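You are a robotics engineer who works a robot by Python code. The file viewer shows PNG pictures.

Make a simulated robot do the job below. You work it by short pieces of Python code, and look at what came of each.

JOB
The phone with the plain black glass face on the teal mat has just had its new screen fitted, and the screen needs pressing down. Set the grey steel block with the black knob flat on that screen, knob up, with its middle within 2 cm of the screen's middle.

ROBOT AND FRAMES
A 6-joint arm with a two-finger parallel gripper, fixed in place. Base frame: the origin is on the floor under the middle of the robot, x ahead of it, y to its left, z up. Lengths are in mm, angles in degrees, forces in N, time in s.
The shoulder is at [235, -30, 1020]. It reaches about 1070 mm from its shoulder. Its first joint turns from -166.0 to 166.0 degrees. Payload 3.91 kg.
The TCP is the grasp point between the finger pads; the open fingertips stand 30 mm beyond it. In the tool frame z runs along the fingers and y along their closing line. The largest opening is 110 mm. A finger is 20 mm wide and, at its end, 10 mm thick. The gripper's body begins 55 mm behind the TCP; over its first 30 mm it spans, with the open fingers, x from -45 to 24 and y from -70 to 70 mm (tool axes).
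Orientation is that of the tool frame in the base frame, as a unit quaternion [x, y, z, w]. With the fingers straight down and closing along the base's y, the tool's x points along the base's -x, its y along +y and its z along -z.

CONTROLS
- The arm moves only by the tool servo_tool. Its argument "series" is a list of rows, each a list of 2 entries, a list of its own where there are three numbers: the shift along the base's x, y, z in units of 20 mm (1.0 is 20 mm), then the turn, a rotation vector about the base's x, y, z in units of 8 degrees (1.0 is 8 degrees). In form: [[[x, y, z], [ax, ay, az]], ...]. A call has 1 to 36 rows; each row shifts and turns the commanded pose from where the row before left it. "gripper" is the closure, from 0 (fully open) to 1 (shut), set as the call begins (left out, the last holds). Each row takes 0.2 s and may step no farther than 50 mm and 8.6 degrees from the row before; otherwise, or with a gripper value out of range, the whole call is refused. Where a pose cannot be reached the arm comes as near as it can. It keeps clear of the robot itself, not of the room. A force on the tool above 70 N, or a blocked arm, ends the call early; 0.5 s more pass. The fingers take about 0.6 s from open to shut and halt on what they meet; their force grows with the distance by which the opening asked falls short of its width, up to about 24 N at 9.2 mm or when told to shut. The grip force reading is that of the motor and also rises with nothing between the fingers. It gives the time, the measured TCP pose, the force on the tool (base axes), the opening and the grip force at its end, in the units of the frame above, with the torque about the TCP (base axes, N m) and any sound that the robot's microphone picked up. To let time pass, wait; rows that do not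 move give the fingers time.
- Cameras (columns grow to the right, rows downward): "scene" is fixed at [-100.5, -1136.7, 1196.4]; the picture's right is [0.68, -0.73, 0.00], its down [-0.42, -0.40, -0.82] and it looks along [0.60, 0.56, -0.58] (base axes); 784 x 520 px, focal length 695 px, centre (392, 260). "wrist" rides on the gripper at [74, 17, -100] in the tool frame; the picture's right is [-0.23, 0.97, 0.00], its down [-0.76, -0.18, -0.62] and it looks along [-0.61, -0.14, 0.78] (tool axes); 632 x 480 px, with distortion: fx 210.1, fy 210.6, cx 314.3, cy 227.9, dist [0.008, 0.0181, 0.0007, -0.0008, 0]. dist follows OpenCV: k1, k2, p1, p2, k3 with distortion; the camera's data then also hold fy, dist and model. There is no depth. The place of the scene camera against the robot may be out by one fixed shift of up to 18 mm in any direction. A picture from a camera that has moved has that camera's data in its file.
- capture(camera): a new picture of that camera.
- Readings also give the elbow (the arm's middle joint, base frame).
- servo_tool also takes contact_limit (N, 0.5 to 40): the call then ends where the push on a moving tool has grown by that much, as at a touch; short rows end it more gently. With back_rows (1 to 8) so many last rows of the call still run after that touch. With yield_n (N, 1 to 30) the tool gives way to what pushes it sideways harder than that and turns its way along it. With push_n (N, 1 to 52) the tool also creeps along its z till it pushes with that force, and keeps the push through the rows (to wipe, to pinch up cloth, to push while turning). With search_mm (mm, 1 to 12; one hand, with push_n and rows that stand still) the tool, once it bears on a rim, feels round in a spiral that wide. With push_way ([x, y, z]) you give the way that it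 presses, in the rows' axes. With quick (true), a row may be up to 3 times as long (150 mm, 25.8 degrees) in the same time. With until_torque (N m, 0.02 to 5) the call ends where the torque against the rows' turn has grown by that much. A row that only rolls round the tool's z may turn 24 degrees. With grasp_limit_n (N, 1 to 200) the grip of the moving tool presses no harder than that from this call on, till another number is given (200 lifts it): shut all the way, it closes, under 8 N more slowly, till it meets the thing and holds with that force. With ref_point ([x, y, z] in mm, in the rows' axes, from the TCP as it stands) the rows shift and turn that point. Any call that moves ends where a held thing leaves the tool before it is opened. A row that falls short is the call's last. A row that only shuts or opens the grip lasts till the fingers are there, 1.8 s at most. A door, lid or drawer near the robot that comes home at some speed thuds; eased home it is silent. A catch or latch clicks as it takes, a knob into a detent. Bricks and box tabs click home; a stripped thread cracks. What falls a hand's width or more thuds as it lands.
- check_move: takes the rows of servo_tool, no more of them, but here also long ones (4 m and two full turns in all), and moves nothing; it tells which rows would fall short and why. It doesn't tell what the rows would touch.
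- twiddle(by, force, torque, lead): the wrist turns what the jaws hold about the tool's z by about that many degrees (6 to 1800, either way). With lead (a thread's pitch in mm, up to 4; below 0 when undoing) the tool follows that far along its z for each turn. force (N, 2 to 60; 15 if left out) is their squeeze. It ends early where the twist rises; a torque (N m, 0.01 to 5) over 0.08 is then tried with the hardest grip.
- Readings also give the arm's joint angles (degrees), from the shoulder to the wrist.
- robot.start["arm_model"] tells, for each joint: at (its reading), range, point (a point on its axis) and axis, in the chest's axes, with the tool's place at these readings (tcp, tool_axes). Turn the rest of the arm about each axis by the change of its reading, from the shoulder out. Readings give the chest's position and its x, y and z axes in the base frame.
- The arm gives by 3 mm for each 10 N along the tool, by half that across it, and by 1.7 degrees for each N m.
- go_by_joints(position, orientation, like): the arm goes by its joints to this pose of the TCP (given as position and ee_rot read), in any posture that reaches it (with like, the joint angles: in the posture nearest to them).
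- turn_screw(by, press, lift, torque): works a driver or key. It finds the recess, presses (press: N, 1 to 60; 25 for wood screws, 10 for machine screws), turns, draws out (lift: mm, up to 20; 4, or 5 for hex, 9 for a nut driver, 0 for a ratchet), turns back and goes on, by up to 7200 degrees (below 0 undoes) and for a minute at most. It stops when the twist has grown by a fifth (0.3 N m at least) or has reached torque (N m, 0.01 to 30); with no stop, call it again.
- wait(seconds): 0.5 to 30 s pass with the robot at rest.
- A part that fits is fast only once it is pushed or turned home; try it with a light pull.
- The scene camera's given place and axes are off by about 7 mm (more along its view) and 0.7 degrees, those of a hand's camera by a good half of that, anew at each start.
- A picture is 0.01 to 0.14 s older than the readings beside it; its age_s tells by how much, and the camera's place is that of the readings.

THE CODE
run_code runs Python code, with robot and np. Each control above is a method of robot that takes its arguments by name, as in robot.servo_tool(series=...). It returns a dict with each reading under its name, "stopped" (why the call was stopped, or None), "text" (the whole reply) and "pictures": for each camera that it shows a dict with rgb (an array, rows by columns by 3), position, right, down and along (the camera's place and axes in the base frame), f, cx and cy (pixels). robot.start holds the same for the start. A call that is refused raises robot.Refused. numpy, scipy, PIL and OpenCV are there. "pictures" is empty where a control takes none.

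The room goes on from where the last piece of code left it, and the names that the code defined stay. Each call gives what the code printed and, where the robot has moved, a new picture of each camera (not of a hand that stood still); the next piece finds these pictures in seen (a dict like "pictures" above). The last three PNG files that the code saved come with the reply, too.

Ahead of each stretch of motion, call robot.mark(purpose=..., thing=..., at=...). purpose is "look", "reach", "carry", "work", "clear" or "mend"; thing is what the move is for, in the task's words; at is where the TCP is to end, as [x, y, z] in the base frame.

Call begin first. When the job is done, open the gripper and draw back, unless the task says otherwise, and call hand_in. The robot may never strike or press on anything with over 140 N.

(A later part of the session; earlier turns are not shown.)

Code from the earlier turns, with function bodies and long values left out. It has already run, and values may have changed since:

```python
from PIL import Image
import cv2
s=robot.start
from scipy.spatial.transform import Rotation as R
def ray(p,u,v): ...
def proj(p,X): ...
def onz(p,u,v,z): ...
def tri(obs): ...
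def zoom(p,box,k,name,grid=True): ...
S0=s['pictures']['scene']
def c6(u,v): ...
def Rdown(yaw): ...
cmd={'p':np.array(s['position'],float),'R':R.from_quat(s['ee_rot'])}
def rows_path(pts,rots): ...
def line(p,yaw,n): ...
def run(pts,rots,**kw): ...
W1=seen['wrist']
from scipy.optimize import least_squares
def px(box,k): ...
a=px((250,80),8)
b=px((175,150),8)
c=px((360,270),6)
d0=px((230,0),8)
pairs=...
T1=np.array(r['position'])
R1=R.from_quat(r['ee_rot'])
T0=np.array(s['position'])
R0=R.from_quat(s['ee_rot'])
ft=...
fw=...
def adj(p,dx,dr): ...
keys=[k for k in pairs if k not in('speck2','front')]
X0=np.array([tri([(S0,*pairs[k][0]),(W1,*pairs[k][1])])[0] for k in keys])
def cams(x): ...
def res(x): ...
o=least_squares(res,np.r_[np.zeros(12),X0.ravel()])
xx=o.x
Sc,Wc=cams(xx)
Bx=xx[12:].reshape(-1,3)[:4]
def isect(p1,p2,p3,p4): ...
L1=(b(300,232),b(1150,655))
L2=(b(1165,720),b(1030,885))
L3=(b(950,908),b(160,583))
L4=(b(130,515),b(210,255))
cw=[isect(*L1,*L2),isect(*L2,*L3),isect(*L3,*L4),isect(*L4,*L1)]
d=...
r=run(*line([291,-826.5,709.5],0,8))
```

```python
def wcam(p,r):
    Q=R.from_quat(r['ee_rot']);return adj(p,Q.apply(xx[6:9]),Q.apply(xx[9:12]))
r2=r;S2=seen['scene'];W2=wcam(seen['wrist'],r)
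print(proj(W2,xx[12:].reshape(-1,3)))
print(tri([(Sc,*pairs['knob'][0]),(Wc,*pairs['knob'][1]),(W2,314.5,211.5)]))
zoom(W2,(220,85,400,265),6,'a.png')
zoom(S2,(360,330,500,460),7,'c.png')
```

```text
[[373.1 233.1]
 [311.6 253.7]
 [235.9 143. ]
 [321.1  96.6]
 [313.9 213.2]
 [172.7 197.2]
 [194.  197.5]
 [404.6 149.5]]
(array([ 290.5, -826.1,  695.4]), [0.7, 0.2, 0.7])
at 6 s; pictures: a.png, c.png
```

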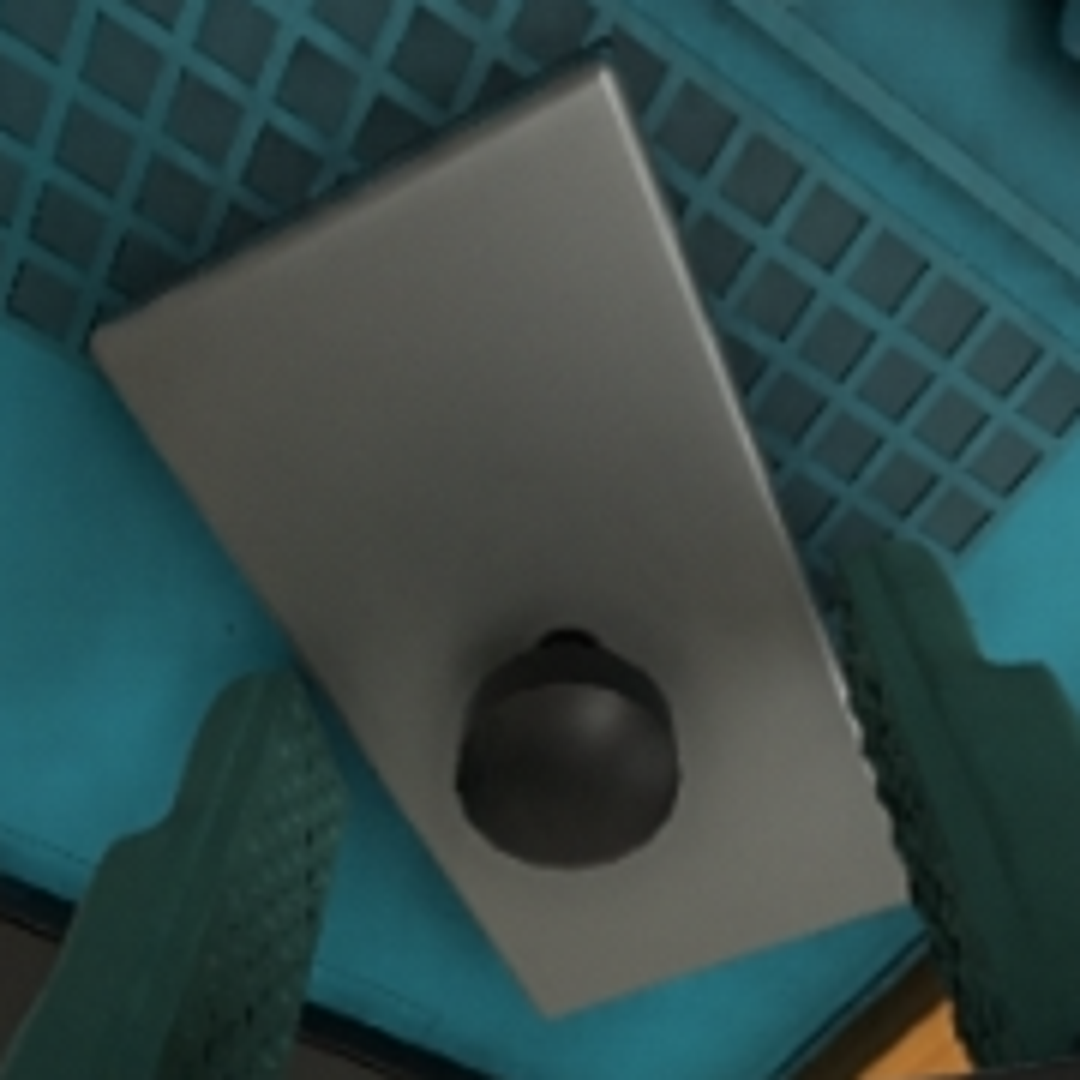

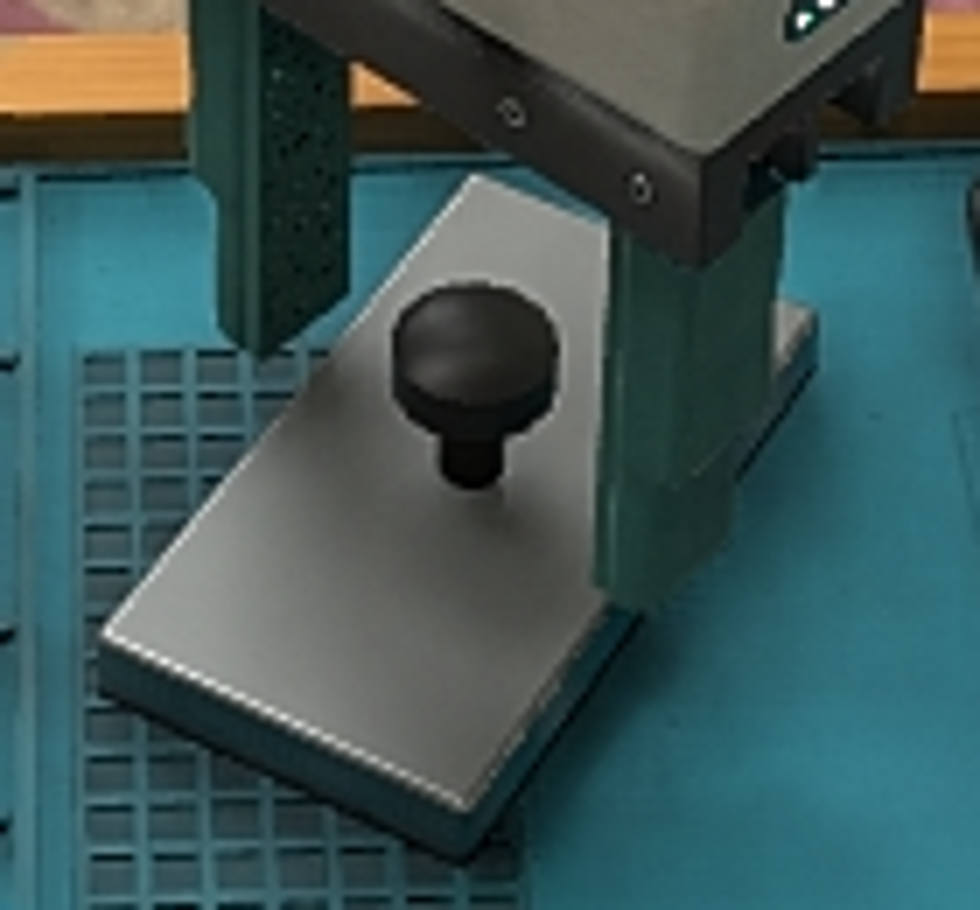

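```python
robot.mark(purpose='reach',thing='grey steel block with the black knob',at=[290.7,-826,706.5])
pts,rots=line([291.8,-827.3,705.5],0,2)
r=run(pts+[pts[-1]]*3,rots+[rots[-1]]*3,gripper=1.0);rg=r
```

```text
t: 7.1
position: [289.4, -826.1, 704.8]
ee_rot: [0.0, 1.0, 0.0, -0.001]
force: [-0.4, 0.6, 0.3]
mean force: [-0.16, -0.33, 0.04]
moment: [-0.04, 0.03, -0.03]
width: 23.4
gripper_force: 24.5
joint angles: [85.9, 71.2, 0.0, 53.3, -0.1, 55.5, -85.9]
elbow: [263.6, -447.6, 1120.2]
joints allow a turn about the tool's z of: [250.0, -80.0]
chest position: [235.2, 0.0, 1020.0]
chest axes: [[1.0, 0.0, -0.0001], [0.0, 1.0, 0.0002], [0.0001, -0.0002, 1.0]]
at 7 s; pictures: scene, wrist
```

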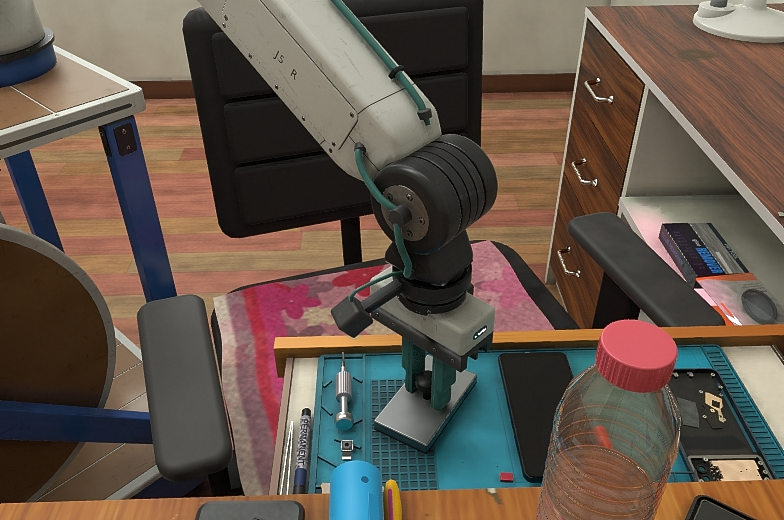

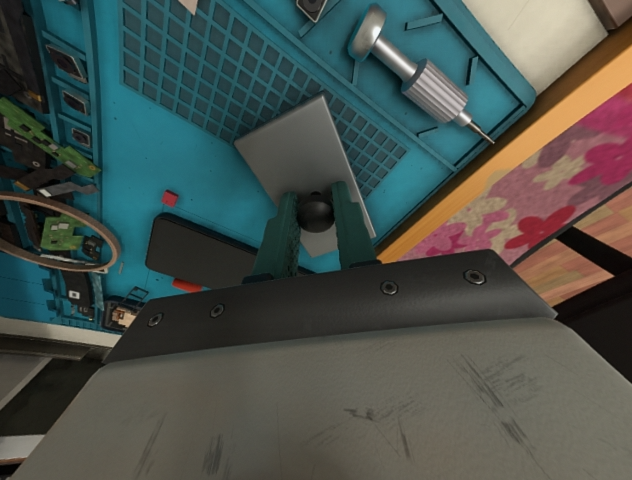

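```python
Wg=wcam(seen['wrist'],rg)
p0=cmd['p'].copy();p1=np.array([366,-923,733.])
n=16;t=np.arange(1,n+1)/n
sm=lambda u:(1-np.cos(np.pi*np.clip(u,0,1)))/2
h=sm((t-.18)/.74);z=p0[2]+(755-p0[2])*sm(t/.42)+(p1[2]-755)*sm((t-.62)/.38)
pts=[np.r_[p0[:2]+(p1[:2]-p0[:2])*k,zz] for k,zz in zip(h,z)];rots=[Rdown(32.5*k) for k in h]
print(robot.check_move(series=rows_path(pts,rots))['text'])
robot.mark(purpose='carry',thing='grey steel block with the black knob',at=[364.5,-922,712])
r=run(pts,rots)
W3=wcam(r['pictures']['wrist'],r) if r['pictures'] else None
```

```text
would fall short: row 10, 11, 12, 13, 14 (row 10: the arm is stretched; short by 4.0 mm and 1.0 degrees; no clear posture reaches the last pose from here)
t: 9.5
position: [338.3, -887.2, 756.2]
ee_rot: [-0.173, 0.985, 0.0, 0.001]
force: [0.1, 0.2, -5.5]
moment: [-0.01, 0.02, -0.03]
width: 23.4
gripper_force: 23.8
joint angles: [83.2, 87.2, 0.0, 13.4, 0.1, 79.6, -103.1]
elbow: [285.8, -459.7, 999.1]
out of reach, approached as far as the arm can: row 10 (row 10: the arm is stretched; short by 5.0 mm and 1.0 degrees)
joints allow a turn about the tool's z of: [270.0, -70.0]
chest position: [235.2, -0.2, 1020.0]
chest axes: [[1.0, -0.0001, -0.0001], [0.0001, 1.0, 0.0003], [0.0001, -0.0003, 1.0]]
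at 10 s; pictures: scene, wrist
```

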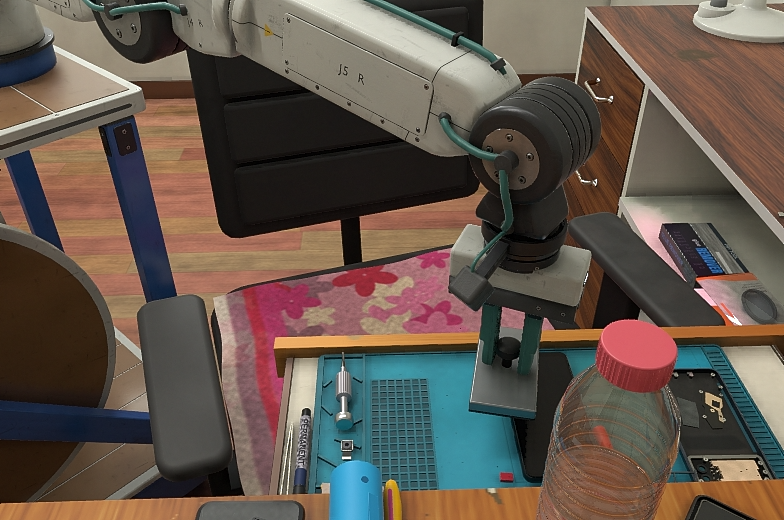

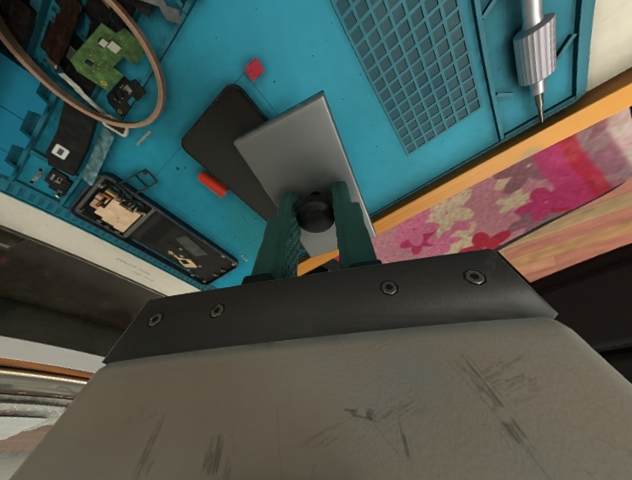

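```python
print(r['stopped'])
r3=r;W3=wcam(seen['wrist'],r3)
cmd['p']=np.array(r['position'],float);cmd['R']=R.from_quat(r['ee_rot'])
def Rt(yaw,tilt): return Rdown(yaw)*R.from_euler('y',tilt,degrees=True)
PH=np.array([365.5,-921.3]);MID=np.array([306,-861.])
for yaw,tilt in[(55,20),(62,20),(62,22),(68,20),(62,16)]:
    Q=Rt(yaw,tilt);tz=Q.apply([0,0,1])
    pts=[np.r_[MID,750],np.r_[MID,705]]+[np.r_[q,zz]-17*tz for q,zz in[(MID,691),(MID,730),(PH,730),(PH,695),(PH+[1,-10],695)]]
    rots=[Rdown(32.5)]*2+[Q]*5
    w=pts[-2]-205*tz
    print(yaw,tilt,np.round(tz,2).tolist(),np.linalg.norm(w-[235,-30,1020]).round(),robot.check_move(series=rows_path(pts,rots))['text'])
from PIL import ImageDraw
def rect(c,ang,L,Wd,z):
    u=np.array([np.cos(np.radians(ang)),np.sin(np.radians(ang))]);v=np.array([-u[1],u[0]])
    return np.array([np.r_[c+u*L/2*i+v*Wd/2*j,z] for i,j in[(1,1),(1,-1),(-1,-1),(-1,1),(1,1)]])
def overlay(p,polys,k,name,box=None):
    im=Image.fromarray(p['rgb']);im=im.resize((im.width*k,im.height*k),Image.BICUBIC);D=ImageDraw.Draw(im)
    for P_,col in polys: D.line([tuple((q+.5)*k) for q in proj(p,P_)],fill=col,width=1)
    if box: im=im.crop([k*i for i in box])
    im.save(name)
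overlay(W3,[(rect(PH,44.5,164,75,666),'yellow'),(rect(MID,44.5,109,58,658.5),'red')],3,'a.png',(100,0,500,300))
```

```text
None
55 20 [-0.2, -0.28, -0.94] 855.0 every row is in reach
62 20 [-0.16, -0.3, -0.94] 849.0 every row is in reach
62 22 [-0.18, -0.33, -0.93] 844.0 every row is in reach
68 20 [-0.13, -0.32, -0.94] 844.0 every row is in reach
62 16 [-0.13, -0.24, -0.96] 860.0 would fall short: row 7 (row 7: the arm is stretched; short by 4.0 mm and 0.0 degrees; no clear posture reaches the last pose from here; it does with the tool turned by [-28.0, -8.0, 6.0] degrees about the base axes)
at 10 s; pictures: scene, wrist, a.png
```

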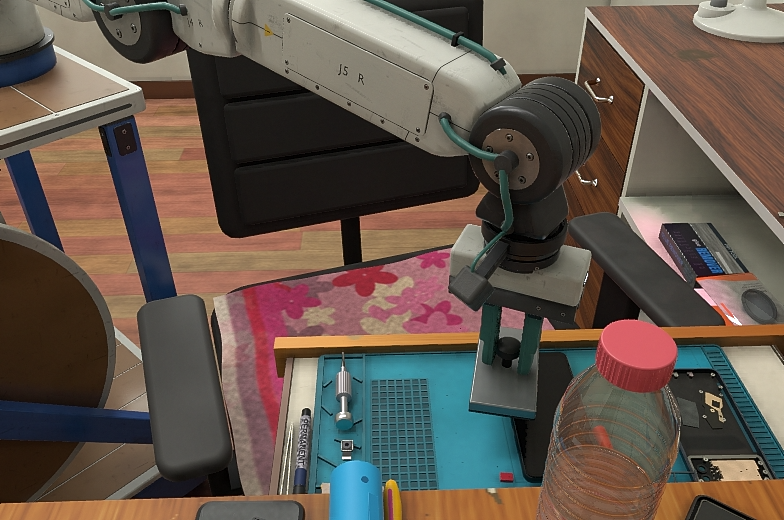

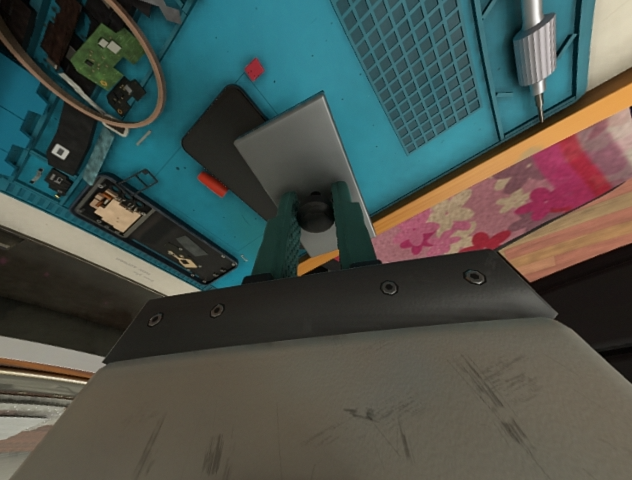

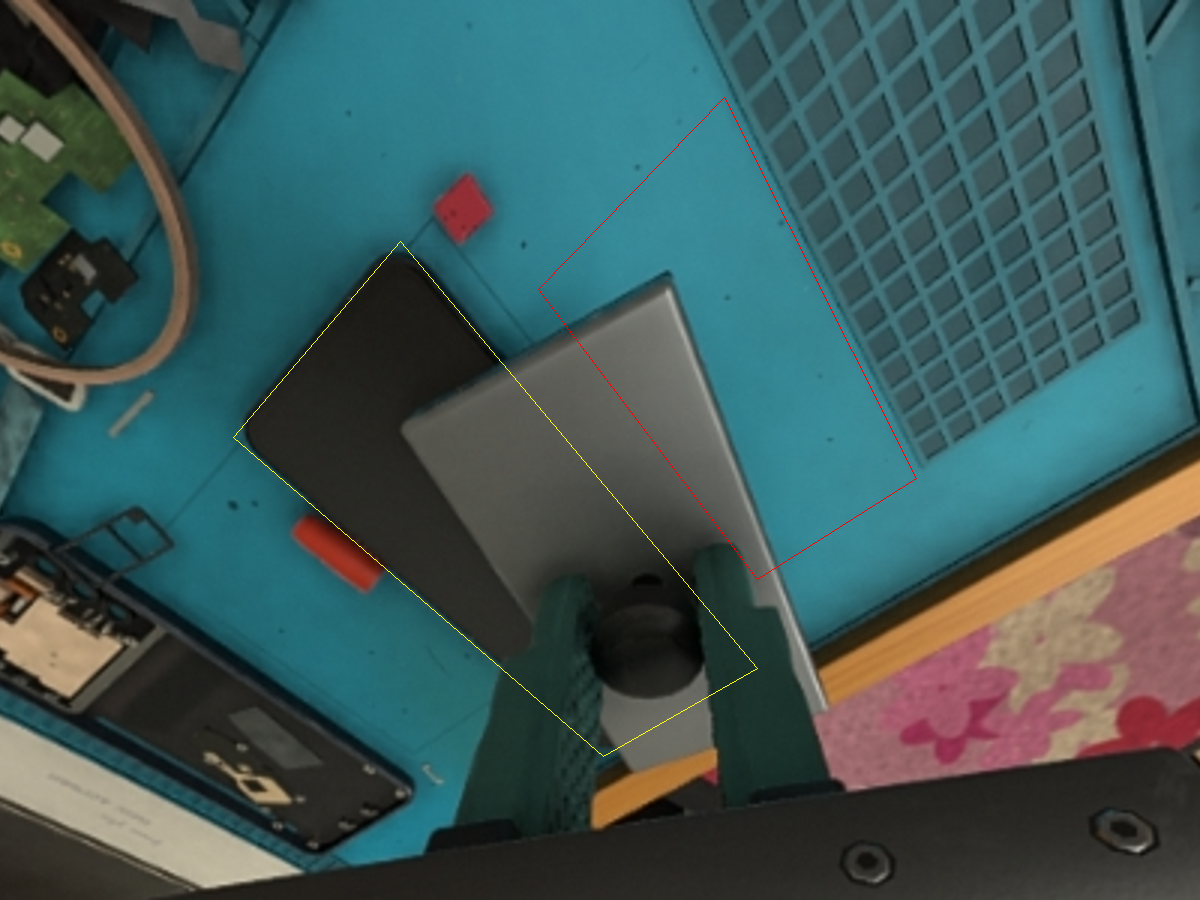

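```python
def go(pts,rots,**kw):
    c_=robot.check_move(series=rows_path(pts,rots))['text']
    assert 'every row is in reach' in c_,c_
    return run(pts,rots,**kw)
MID=np.array([307,-862.5])
p0=cmd['p'].copy();n=8;t=np.arange(1,n+1)/n
h=sm(t/.8);z=p0[2]+(718-p0[2])*sm((t-.2)/.8)
rv=(Rdown(32.5)*cmd['R'].inv()).as_rotvec()
pts=[np.r_[p0[:2]+(MID-p0[:2])*k,zz] for k,zz in zip(h,z)];rots=[R.from_rotvec(rv*k)*cmd['R'] for k in h]
robot.mark(purpose='mend',thing='grey steel block with the black knob',at=[307,-862.5,705])
r=go(pts,rots)
if np.linalg.norm(np.array(r['position'][:2])-MID)<6:
    dz=703.0-r['position'][2]
    r=go(*line(cmd['p']+[0,0,dz],32.5,5),contact_limit=5)
```

```text
t: 11.6
position: [305.5, -861.2, 716.2]
ee_rot: [-0.279, 0.96, 0.0, -0.001]
force: [0.0, -1.9, -5.4]
moment: [0.0, -0.01, -0.03]
width: 23.4
gripper_force: 23.8
joint angles: [85.1, 77.6, 0.0, 38.3, 0.0, 64.2, -117.5]
elbow: [271.0, -456.1, 1074.7]
joints allow a turn about the tool's z of: [290.0, -50.0]
chest position: [235.2, -0.2, 1020.0]
chest axes: [[1.0, 0.0, -0.0001], [0.0, 1.0, 0.0004], [0.0001, -0.0004, 1.0]]
t: 12.8
position: [306.1, -861.6, 703.8]
ee_rot: [-0.279, 0.96, 0.0, -0.001]
force: [0.7, 0.2, -1.5]
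moment: [0.05, 0.1, 0.02]
width: 23.4
gripper_force: 24.3
joint angles: [85.1, 78.8, 0.0, 37.4, -0.1, 63.9, -117.4]
elbow: [271.0, -459.8, 1063.2]
joints allow a turn about the tool's z of: [290.0, -50.0]
chest position: [235.2, -0.1, 1020.0]
chest axes: [[1.0, 0.0, -0.0001], [0.0, 1.0, 0.0002], [0.0001, -0.0002, 1.0]]
at 13 s; pictures: scene, wrist
```

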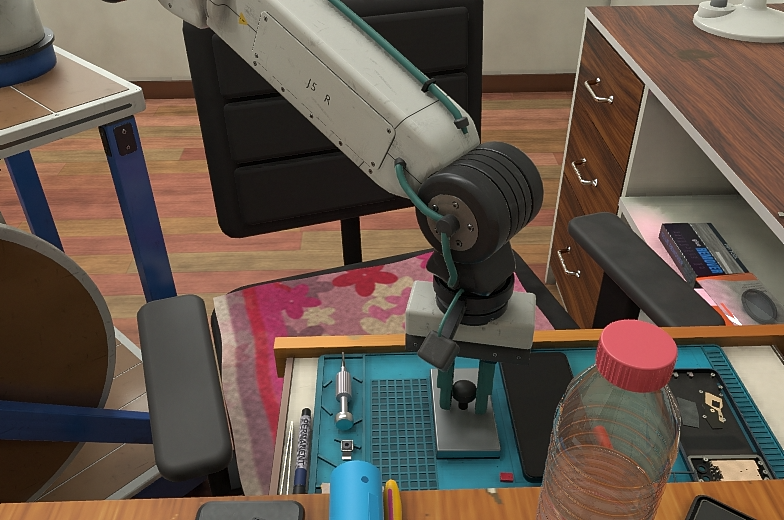

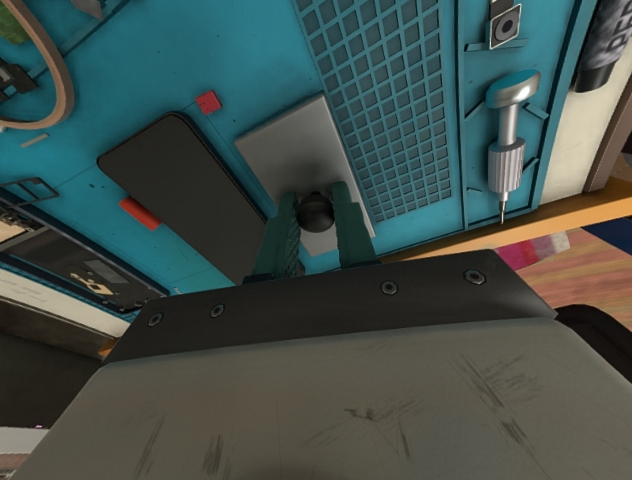

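```python
r4=r;W4=wcam(seen['wrist'],r4)
K=np.array([307.1,-861.0,690.5]);Q=Rt(62,22);tz=Q.apply([0,0,1]);bias=np.array([1,-1,.7])
def lineR(p,Q,n):
    p=np.array(p,float);e=sm(np.arange(1,n+1)/n);rv=(Q*cmd['R'].inv()).as_rotvec()
    return [cmd['p']+(p-cmd['p'])*k for k in e],[R.from_rotvec(rv*k)*cmd['R'] for k in e]
G=K-17*tz
pts,rots=lineR(G+bias,Q,8)
print('lowest finger corner',min(min((p+q.apply([i,0,30]))[2] for i in(-10,10)) for p,q in zip(pts,rots)))
robot.mark(purpose='mend',thing='grey steel block with the black knob',at=G.round(1).tolist())
r=go([cmd['p']]*3+pts,[cmd['R']]*3+rots,gripper=0.58)
r5=r
```

```text
lowest finger corner 674.506936059539
t: 16.3
position: [310.4, -855.5, 706.2]
ee_rot: [-0.506, 0.841, -0.099, -0.163]
force: [0.2, 0.3, 0.1]
moment: [0.02, 0.02, 0.01]
width: 46.6
gripper_force: 0.1
joint angles: [81.7, 67.4, 0.0, 63.5, -23.7, 33.4, -125.7]
elbow: [295.2, -438.7, 1148.2]
joints allow a turn about the tool's z of: [290.0, -40.0]
chest position: [235.2, 0.0, 1020.0]
chest axes: [[1.0, -0.0001, -0.0001], [0.0001, 1.0, 0.0002], [0.0001, -0.0002, 1.0]]
at 16 s; pictures: scene, wrist
```

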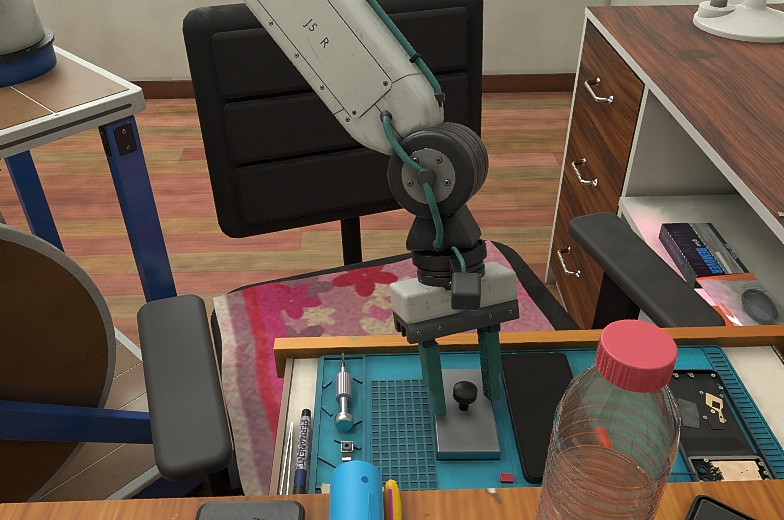

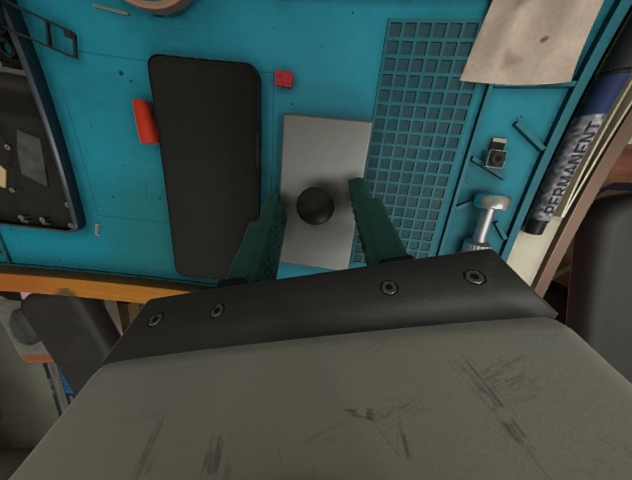

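```python
S5=seen['scene'];W5=wcam(seen['wrist'],r5)
def shift(A,B,box):
    g=lambda p:cv2.cvtColor(p['rgb'],cv2.COLOR_RGB2GRAY)[box[1]:box[3],box[0]:box[2]].astype(np.float32)
    M=np.eye(2,3,dtype=np.float32);cc,M=cv2.findTransformECC(g(A),g(B),M,cv2.MOTION_TRANSLATION,(3,100,1e-6),None,3);return np.round(M[:,2].astype(float),2).tolist()
boxes={'driver':(325,360,365,460),'red':(492,466,520,486),'phone2':(690,365,750,450),'front':(272,333,300,362),'desk':(470,482,530,515),'handles':(570,70,620,200)}
for k,bx in boxes.items(): print(k,shift(S0,S5,bx))
zoom(W5,(120,40,400,300),4,'a.png')
zoom(S5,(400,330,600,500),6,'c.png')
print(proj(W5,[K+[0,0,5]]),tri([(Sc,464.5,390),(W5,315,205)]))
overlay(W5,[(rect(PH,44.5,164,75,666),'yellow'),(rect(K[:2],44.5,109,58,670.3),'red')],4,'b.png',(120,40,400,300))
```

```text
driver [-0.07, 0.79]
red [0.09, 0.96]
phone2 [0.41, 0.7]
front [-0.08, 0.67]
desk [-0.02, 0.23]
handles [-0.0, -0.0]
[[317.1 211.7]] (array([ 304.2, -864.1,  697.3]), [1.4, 1.4])
at 16 s; pictures: a.png, c.png, b.png
```

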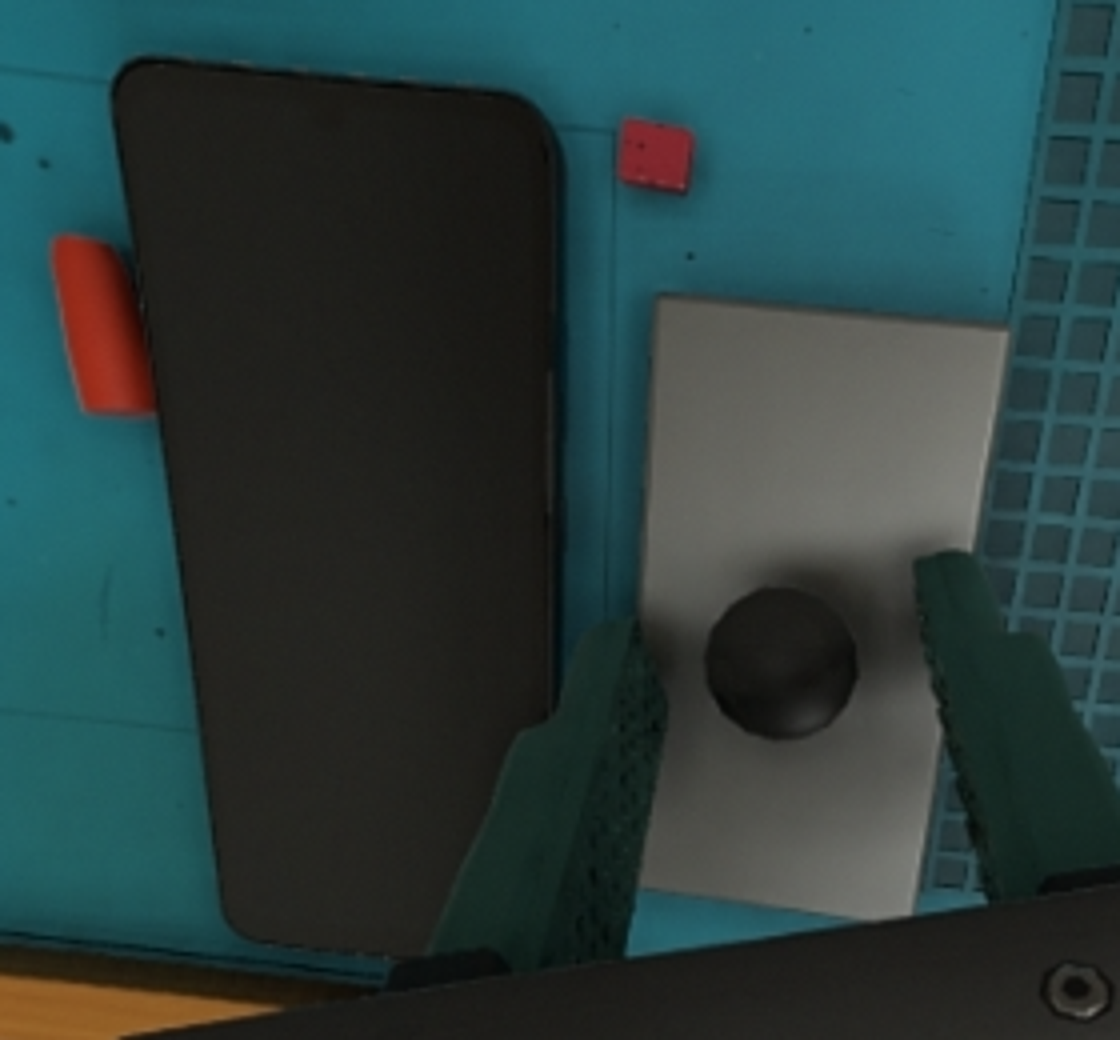

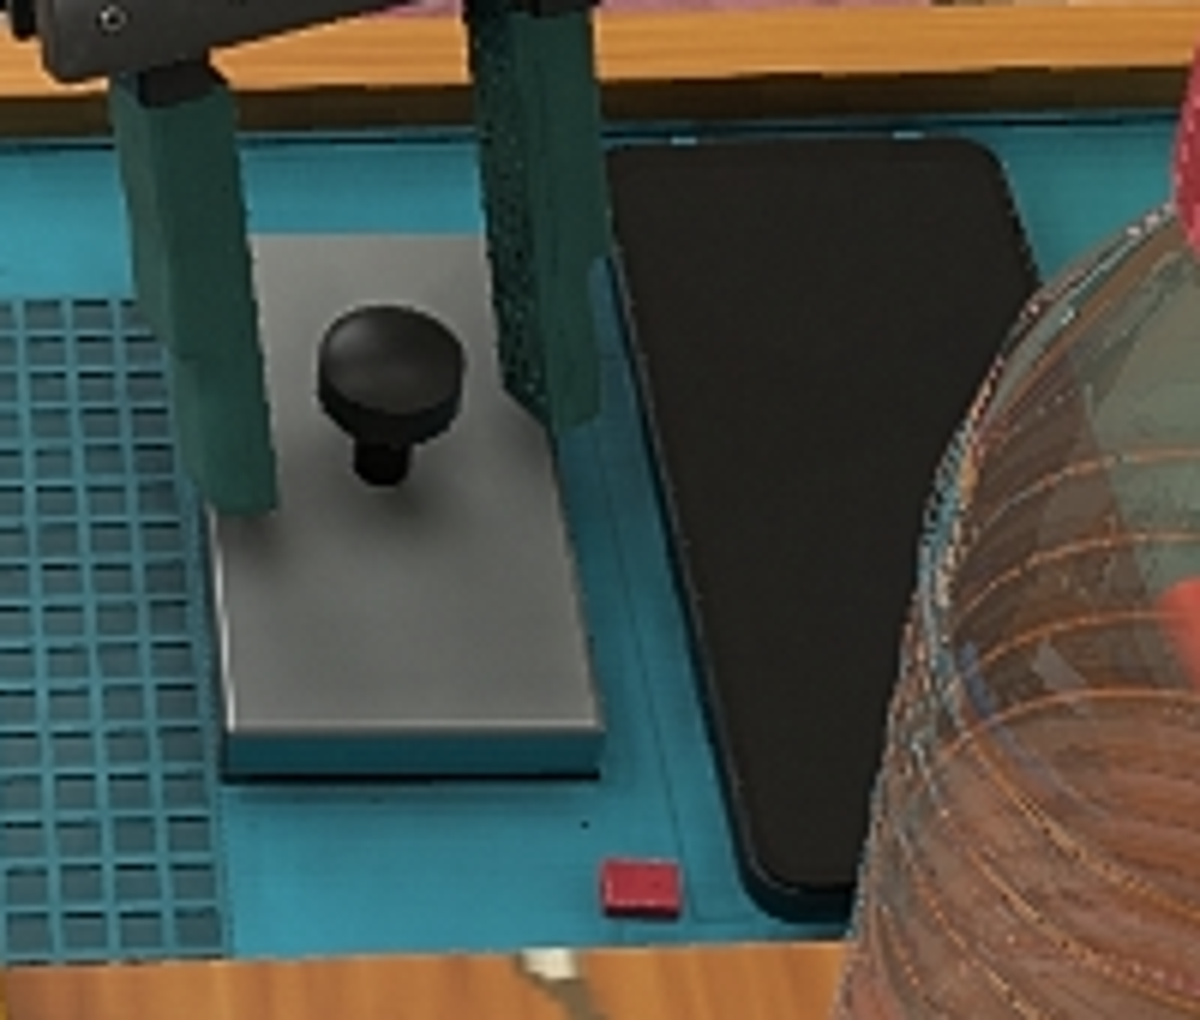

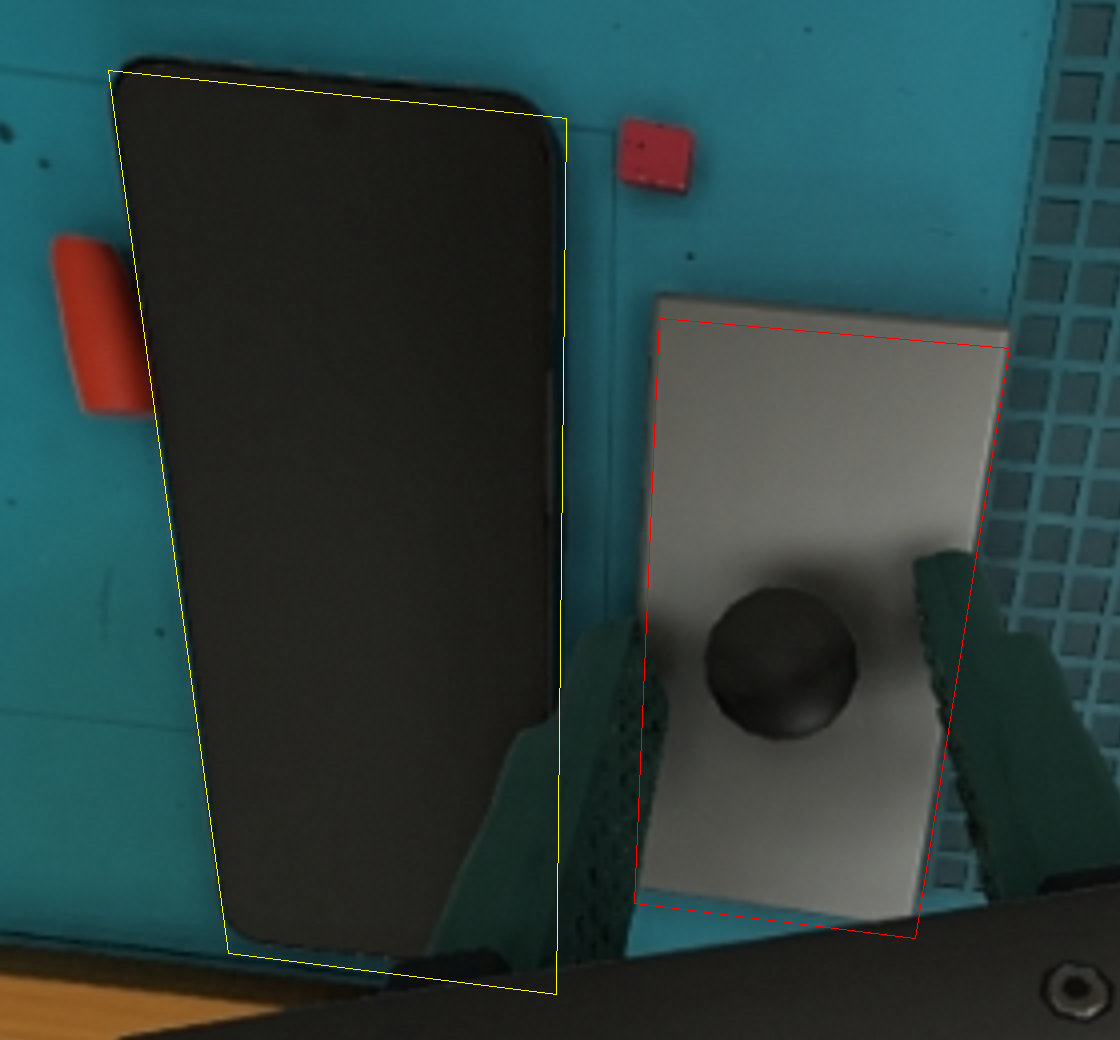

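```python
e=px((120,40),4)
L1=(e(549,150),e(546,700));L2=(e(380,957),e(260,943));L3=(e(220,900),e(114,110));L4=(e(150,65),e(500,97))
cw5=[isect(*L1,*L2),isect(*L2,*L3),isect(*L3,*L4),isect(*L4,*L1)]
Pw=np.array([onz(W5,*w,666) for w in cw5]);d=Pw[0]-Pw[3]+Pw[1]-Pw[2]
print('phone',Pw.mean(0),[np.linalg.norm(Pw[i]-Pw[(i+1)%4]).round(1) for i in range(4)],np.degrees(np.arctan2(d[1],d[0])))
M1=(e(1011,326),e(914,910));M2=(e(850,917),e(642,889));M3=(e(638,610),e(656,296));M4=(e(656,294),e(1011,326))
Bw=np.array([onz(W5,*w,670.3) for w in [isect(*M1,*M2),isect(*M2,*M3),isect(*M3,*M4),isect(*M4,*M1)]]);d=Bw[0]-Bw[3]+Bw[1]-Bw[2]
print('block',Bw.mean(0),[np.linalg.norm(Bw[i]-Bw[(i+1)%4]).round(1) for i in range(4)],np.degrees(np.arctan2(d[1],d[0])))
Kn=onz(W5,*e(782,664),694);print('knob',Kn,'in tool',R.from_quat(r5['ee_rot']).inv().apply(np.r_[Kn[:2],690.5]-r5['position']))
DELTA=(Pw.mean(0)-Bw.mean(0))[:2];print(DELTA)
u=np.array([np.cos(np.radians(62)),np.sin(np.radians(62)),0])
robot.mark(purpose='reach',thing='grey steel block with the black knob',at=(np.array(r5['position'])-3*u).round(1).tolist())
pts,rots=lineR(cmd['p']-3*u,Q,1)
r=go(pts+[pts[-1]]*4,rots+[Q]*4,gripper=1.0);r6=r
```

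```text
phone [ 364.5 -924.2  666. ] [np.float64(72.6), np.float64(161.4), np.float64(72.1), np.float64(161.8)] 44.3873589313202
block [ 305.6 -864.1  670.3] [np.float64(59.4), np.float64(108.9), np.float64(58.4), np.float64(109.4)] 43.7177513898916
knob [ 305.9 -864.5  694. ] in tool [ 3.5 -0.2 18.3]
[ 58.9 -60.1]
t: 17.4
position: [307.9, -857.6, 705.7]
ee_rot: [-0.506, 0.841, -0.098, -0.164]
force: [-1.6, 1.6, 0.3]
mean force: [-0.88, 1.04, 0.0]
moment: [-0.02, 0.03, -0.01]
width: 23.6
gripper_force: 23.6
joint angles: [81.8, 67.7, 0.0, 62.9, -23.4, 33.6, -126.1]
elbow: [293.4, -437.8, 1145.8]
joints allow a turn about the tool's z of: [290.0, -40.0]
chest position: [235.2, 0.0, 1020.0]
chest axes: [[1.0, 0.0, -0.0001], [0.0, 1.0, 0.0002], [0.0001, -0.0002, 1.0]]
at 17 s; pictures: scene, wrist
```

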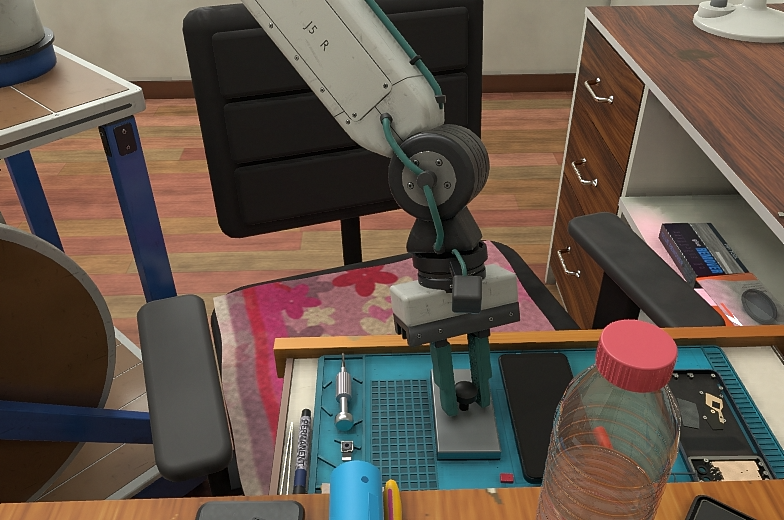

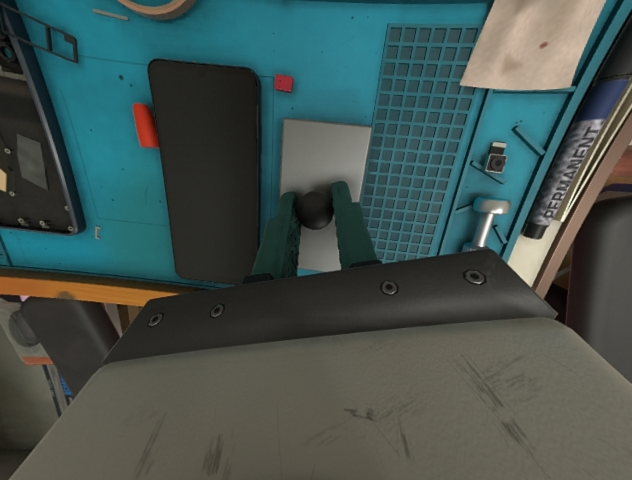

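```python
W6=wcam(seen['wrist'],r6)
p0=cmd['p'].copy();n=13;t=np.arange(1,n+1)/n
h=sm((t-.25)/.68);z=p0[2]+36*sm(t/.42)-14*sm((t-.62)/.38)
pts=[np.r_[p0[:2]+DELTA*k,zz] for k,zz in zip(h,z)]
END=np.array(r6['position'])+np.r_[DELTA,8]
robot.mark(purpose='carry',thing='grey steel block with the black knob',at=END.round(1).tolist())
r=go(pts,[Q]*n);r7=r;print(END)
```

```text
t: 20.5
position: [368.6, -918.7, 728.1]
ee_rot: [-0.507, 0.84, -0.1, -0.164]
force: [-0.3, 0.0, -4.8]
moment: [0.05, -0.01, 0.02]
width: 23.6
gripper_force: 24.2
joint angles: [78.3, 78.4, 0.0, 37.0, -18.7, 48.5, -129.9]
elbow: [325.8, -449.3, 1065.5]
joints allow a turn about the tool's z of: [300.0, -40.0]
chest position: [235.3, -0.2, 1020.0]
chest axes: [[1.0, 0.0, -0.0002], [0.0, 1.0, 0.0004], [0.0002, -0.0004, 1.0]]
[ 366.8 -917.7  713.7]
at 20 s; pictures: scene, wrist
```

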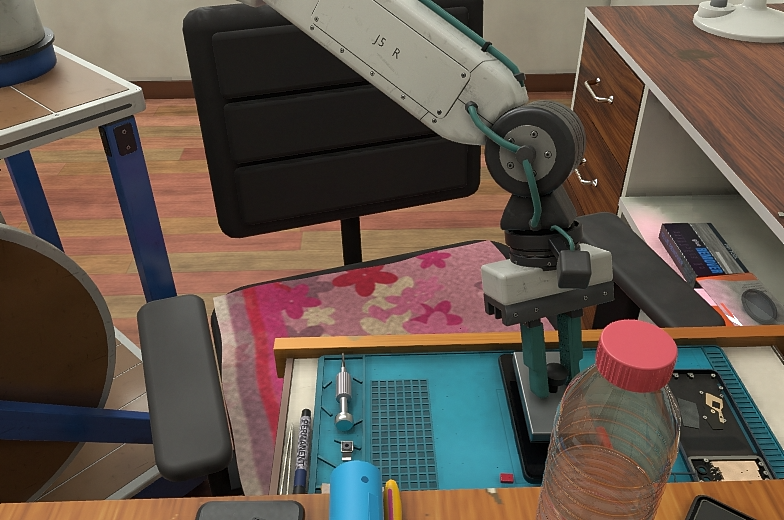

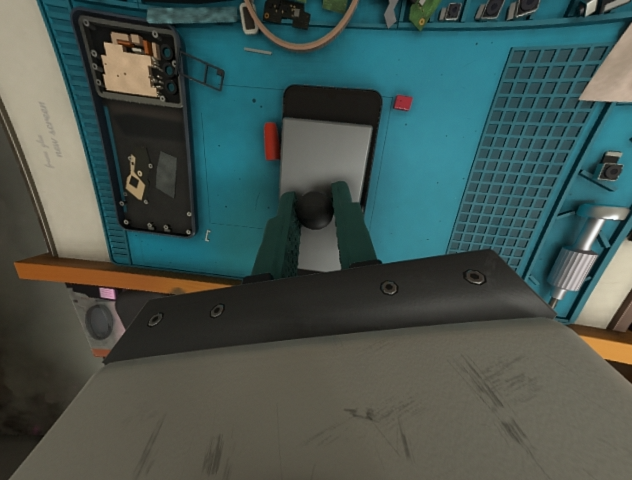

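```python
robot.mark(purpose='carry',thing='grey steel block with the black knob',at=END.round(1).tolist())
p0=cmd['p'].copy()
pts=[p0+np.array(v) for v in[(-.4,.3,-3),(-.8,.6,-7),(-.8,.6,-10.5),(-.8,.6,-12.5),(-.8,.6,-14),(-.8,.6,-15),(-.8,.6,-16)]]
r=go(pts,[Q]*len(pts),contact_limit=5);r8=r
```

```text
t: 22.2
position: [366.3, -916.9, 712.9]
ee_rot: [-0.506, 0.841, -0.101, -0.165]
force: [-0.4, -0.8, -4.6]
moment: [0.04, -0.1, 0.0]
width: 23.6
gripper_force: 24.2
joint angles: [78.4, 79.6, 0.0, 36.7, -18.9, 47.5, -129.6]
elbow: [322.2, -453.1, 1057.3]
joints allow a turn about the tool's z of: [300.0, -40.0]
chest position: [235.2, -0.1, 1020.0]
chest axes: [[1.0, 0.0, -0.0001], [0.0, 1.0, 0.0003], [0.0001, -0.0003, 1.0]]
at 22 s; pictures: scene, wrist
```

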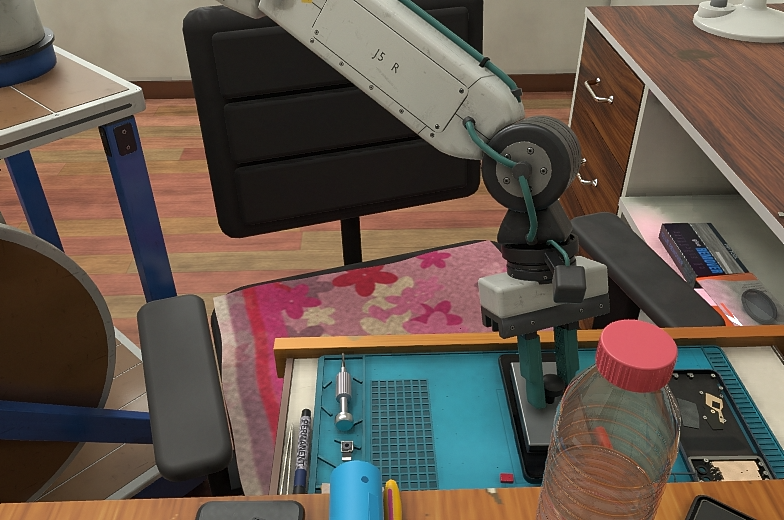

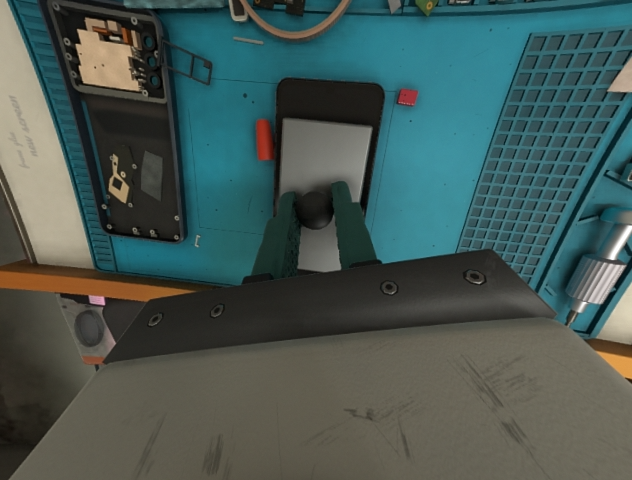

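```python
p0=cmd['p'].copy()
pts=[p0+np.array([0,0,-v]) for v in(1,2,2,2)]
r=go(pts,[Q]*len(pts),contact_limit=5);r8=r
```

```text
t: 23.7
position: [366.0, -916.9, 712.6]
ee_rot: [-0.506, 0.84, -0.101, -0.166]
force: [1.0, 0.9, -4.4]
moment: [0.08, 0.02, -0.01]
width: 23.6
gripper_force: 23.9
joint angles: [78.4, 79.8, 0.0, 36.5, -19.2, 47.7, -129.5]
elbow: [322.9, -452.7, 1055.9]
joints allow a turn about the tool's z of: [300.0, -40.0]
chest position: [235.2, -0.2, 1020.0]
chest axes: [[1.0, 0.0, -0.0001], [0.0, 1.0, 0.0003], [0.0001, -0.0003, 1.0]]
stopped in row 3: the force on the tool changed by as much as was asked; the commanded pose now lies on the row's line, as far along as the tool got
at 24 s; pictures: scene, wrist
```

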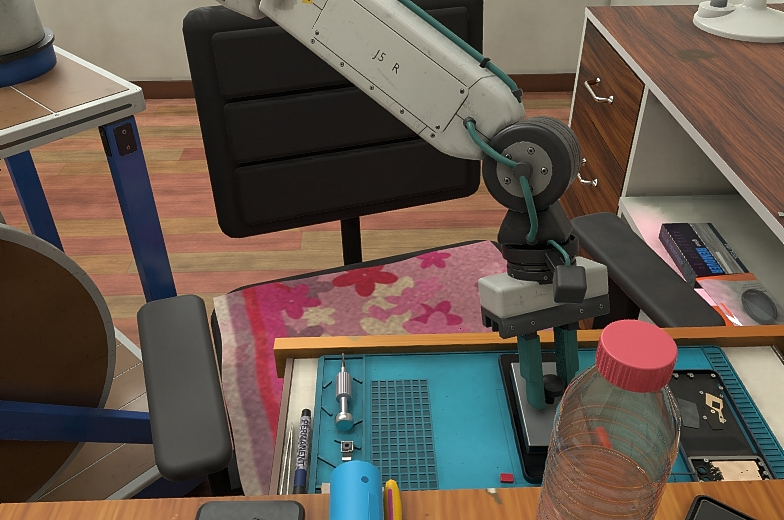

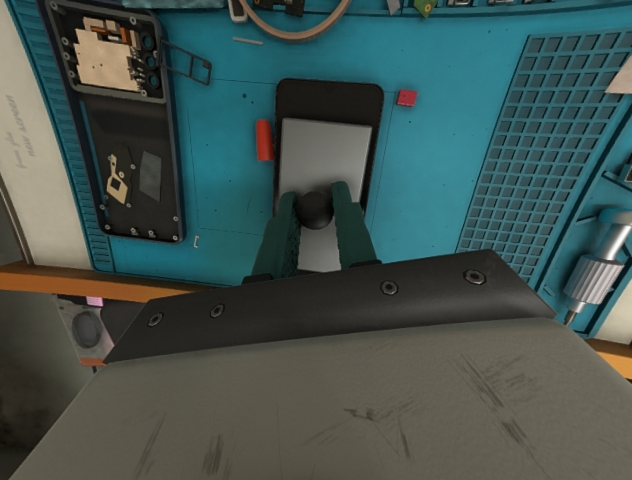

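```python
tgt=cmd['p']+np.array([15,60,135.])
robot.mark(purpose='clear',thing='grey steel block with the black knob',at=tgt.round(1).tolist())
pts,rots=lineR(tgt,cmd['R'],9)
r=go([cmd['p']]*3+pts,[cmd['R']]*3+rots,gripper=0.0);r9=r
```

```text
t: 27.2
position: [383.3, -857.3, 846.3]
ee_rot: [-0.506, 0.84, -0.101, -0.166]
force: [0.0, -0.6, -0.9]
moment: [0.0, -0.02, -0.05]
width: 109.9
gripper_force: 0.0
joint angles: [76.3, 57.7, 0.0, 62.1, -20.9, 45.0, -125.5]
elbow: [326.4, -404.1, 1211.8]
joints allow a turn about the tool's z of: [290.0, -40.0]
chest position: [235.2, 0.0, 1020.0]
chest axes: [[1.0, 0.0, -0.0001], [0.0, 1.0, 0.0002], [0.0001, -0.0002, 1.0]]
at 27 s; pictures: scene, wrist
```

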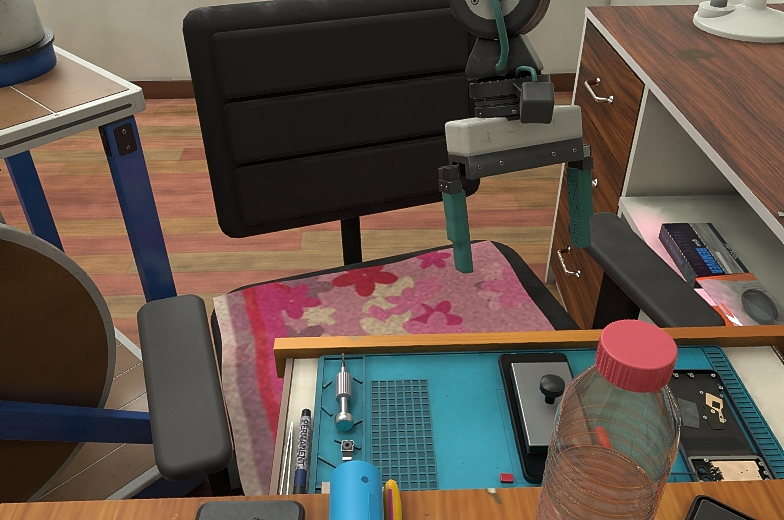

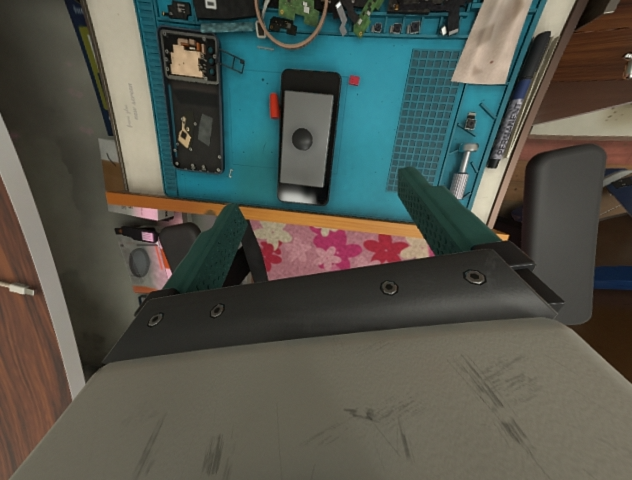

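```python
S9=seen['scene'];W9=wcam(seen['wrist'],r9)
for k,bx in boxes.items(): print(k,shift(S0,S9,bx))
C=np.array([364.5,-923.5])
overlay(W9,[(rect(C,44.4,162,73,666),'yellow'),(rect(C,44.4,109,58,678),'red')],6,'a.png',(250,55,370,220))
overlay(adj(S9,xx[:3],xx[3:6]),[(rect(C,44.4,162,73,666),'yellow'),(rect(C,44.4,109,58,678),'red')],6,'b.png',(480,335,620,495))
```

```text
driver [0.01, 0.59]
red [0.17, 0.86]
phone2 [0.4, 0.69]
front [-0.1, 0.66]
desk [-0.05, 0.02]
handles [0.1, 0.02]
at 27 s; pictures: a.png, b.png
```

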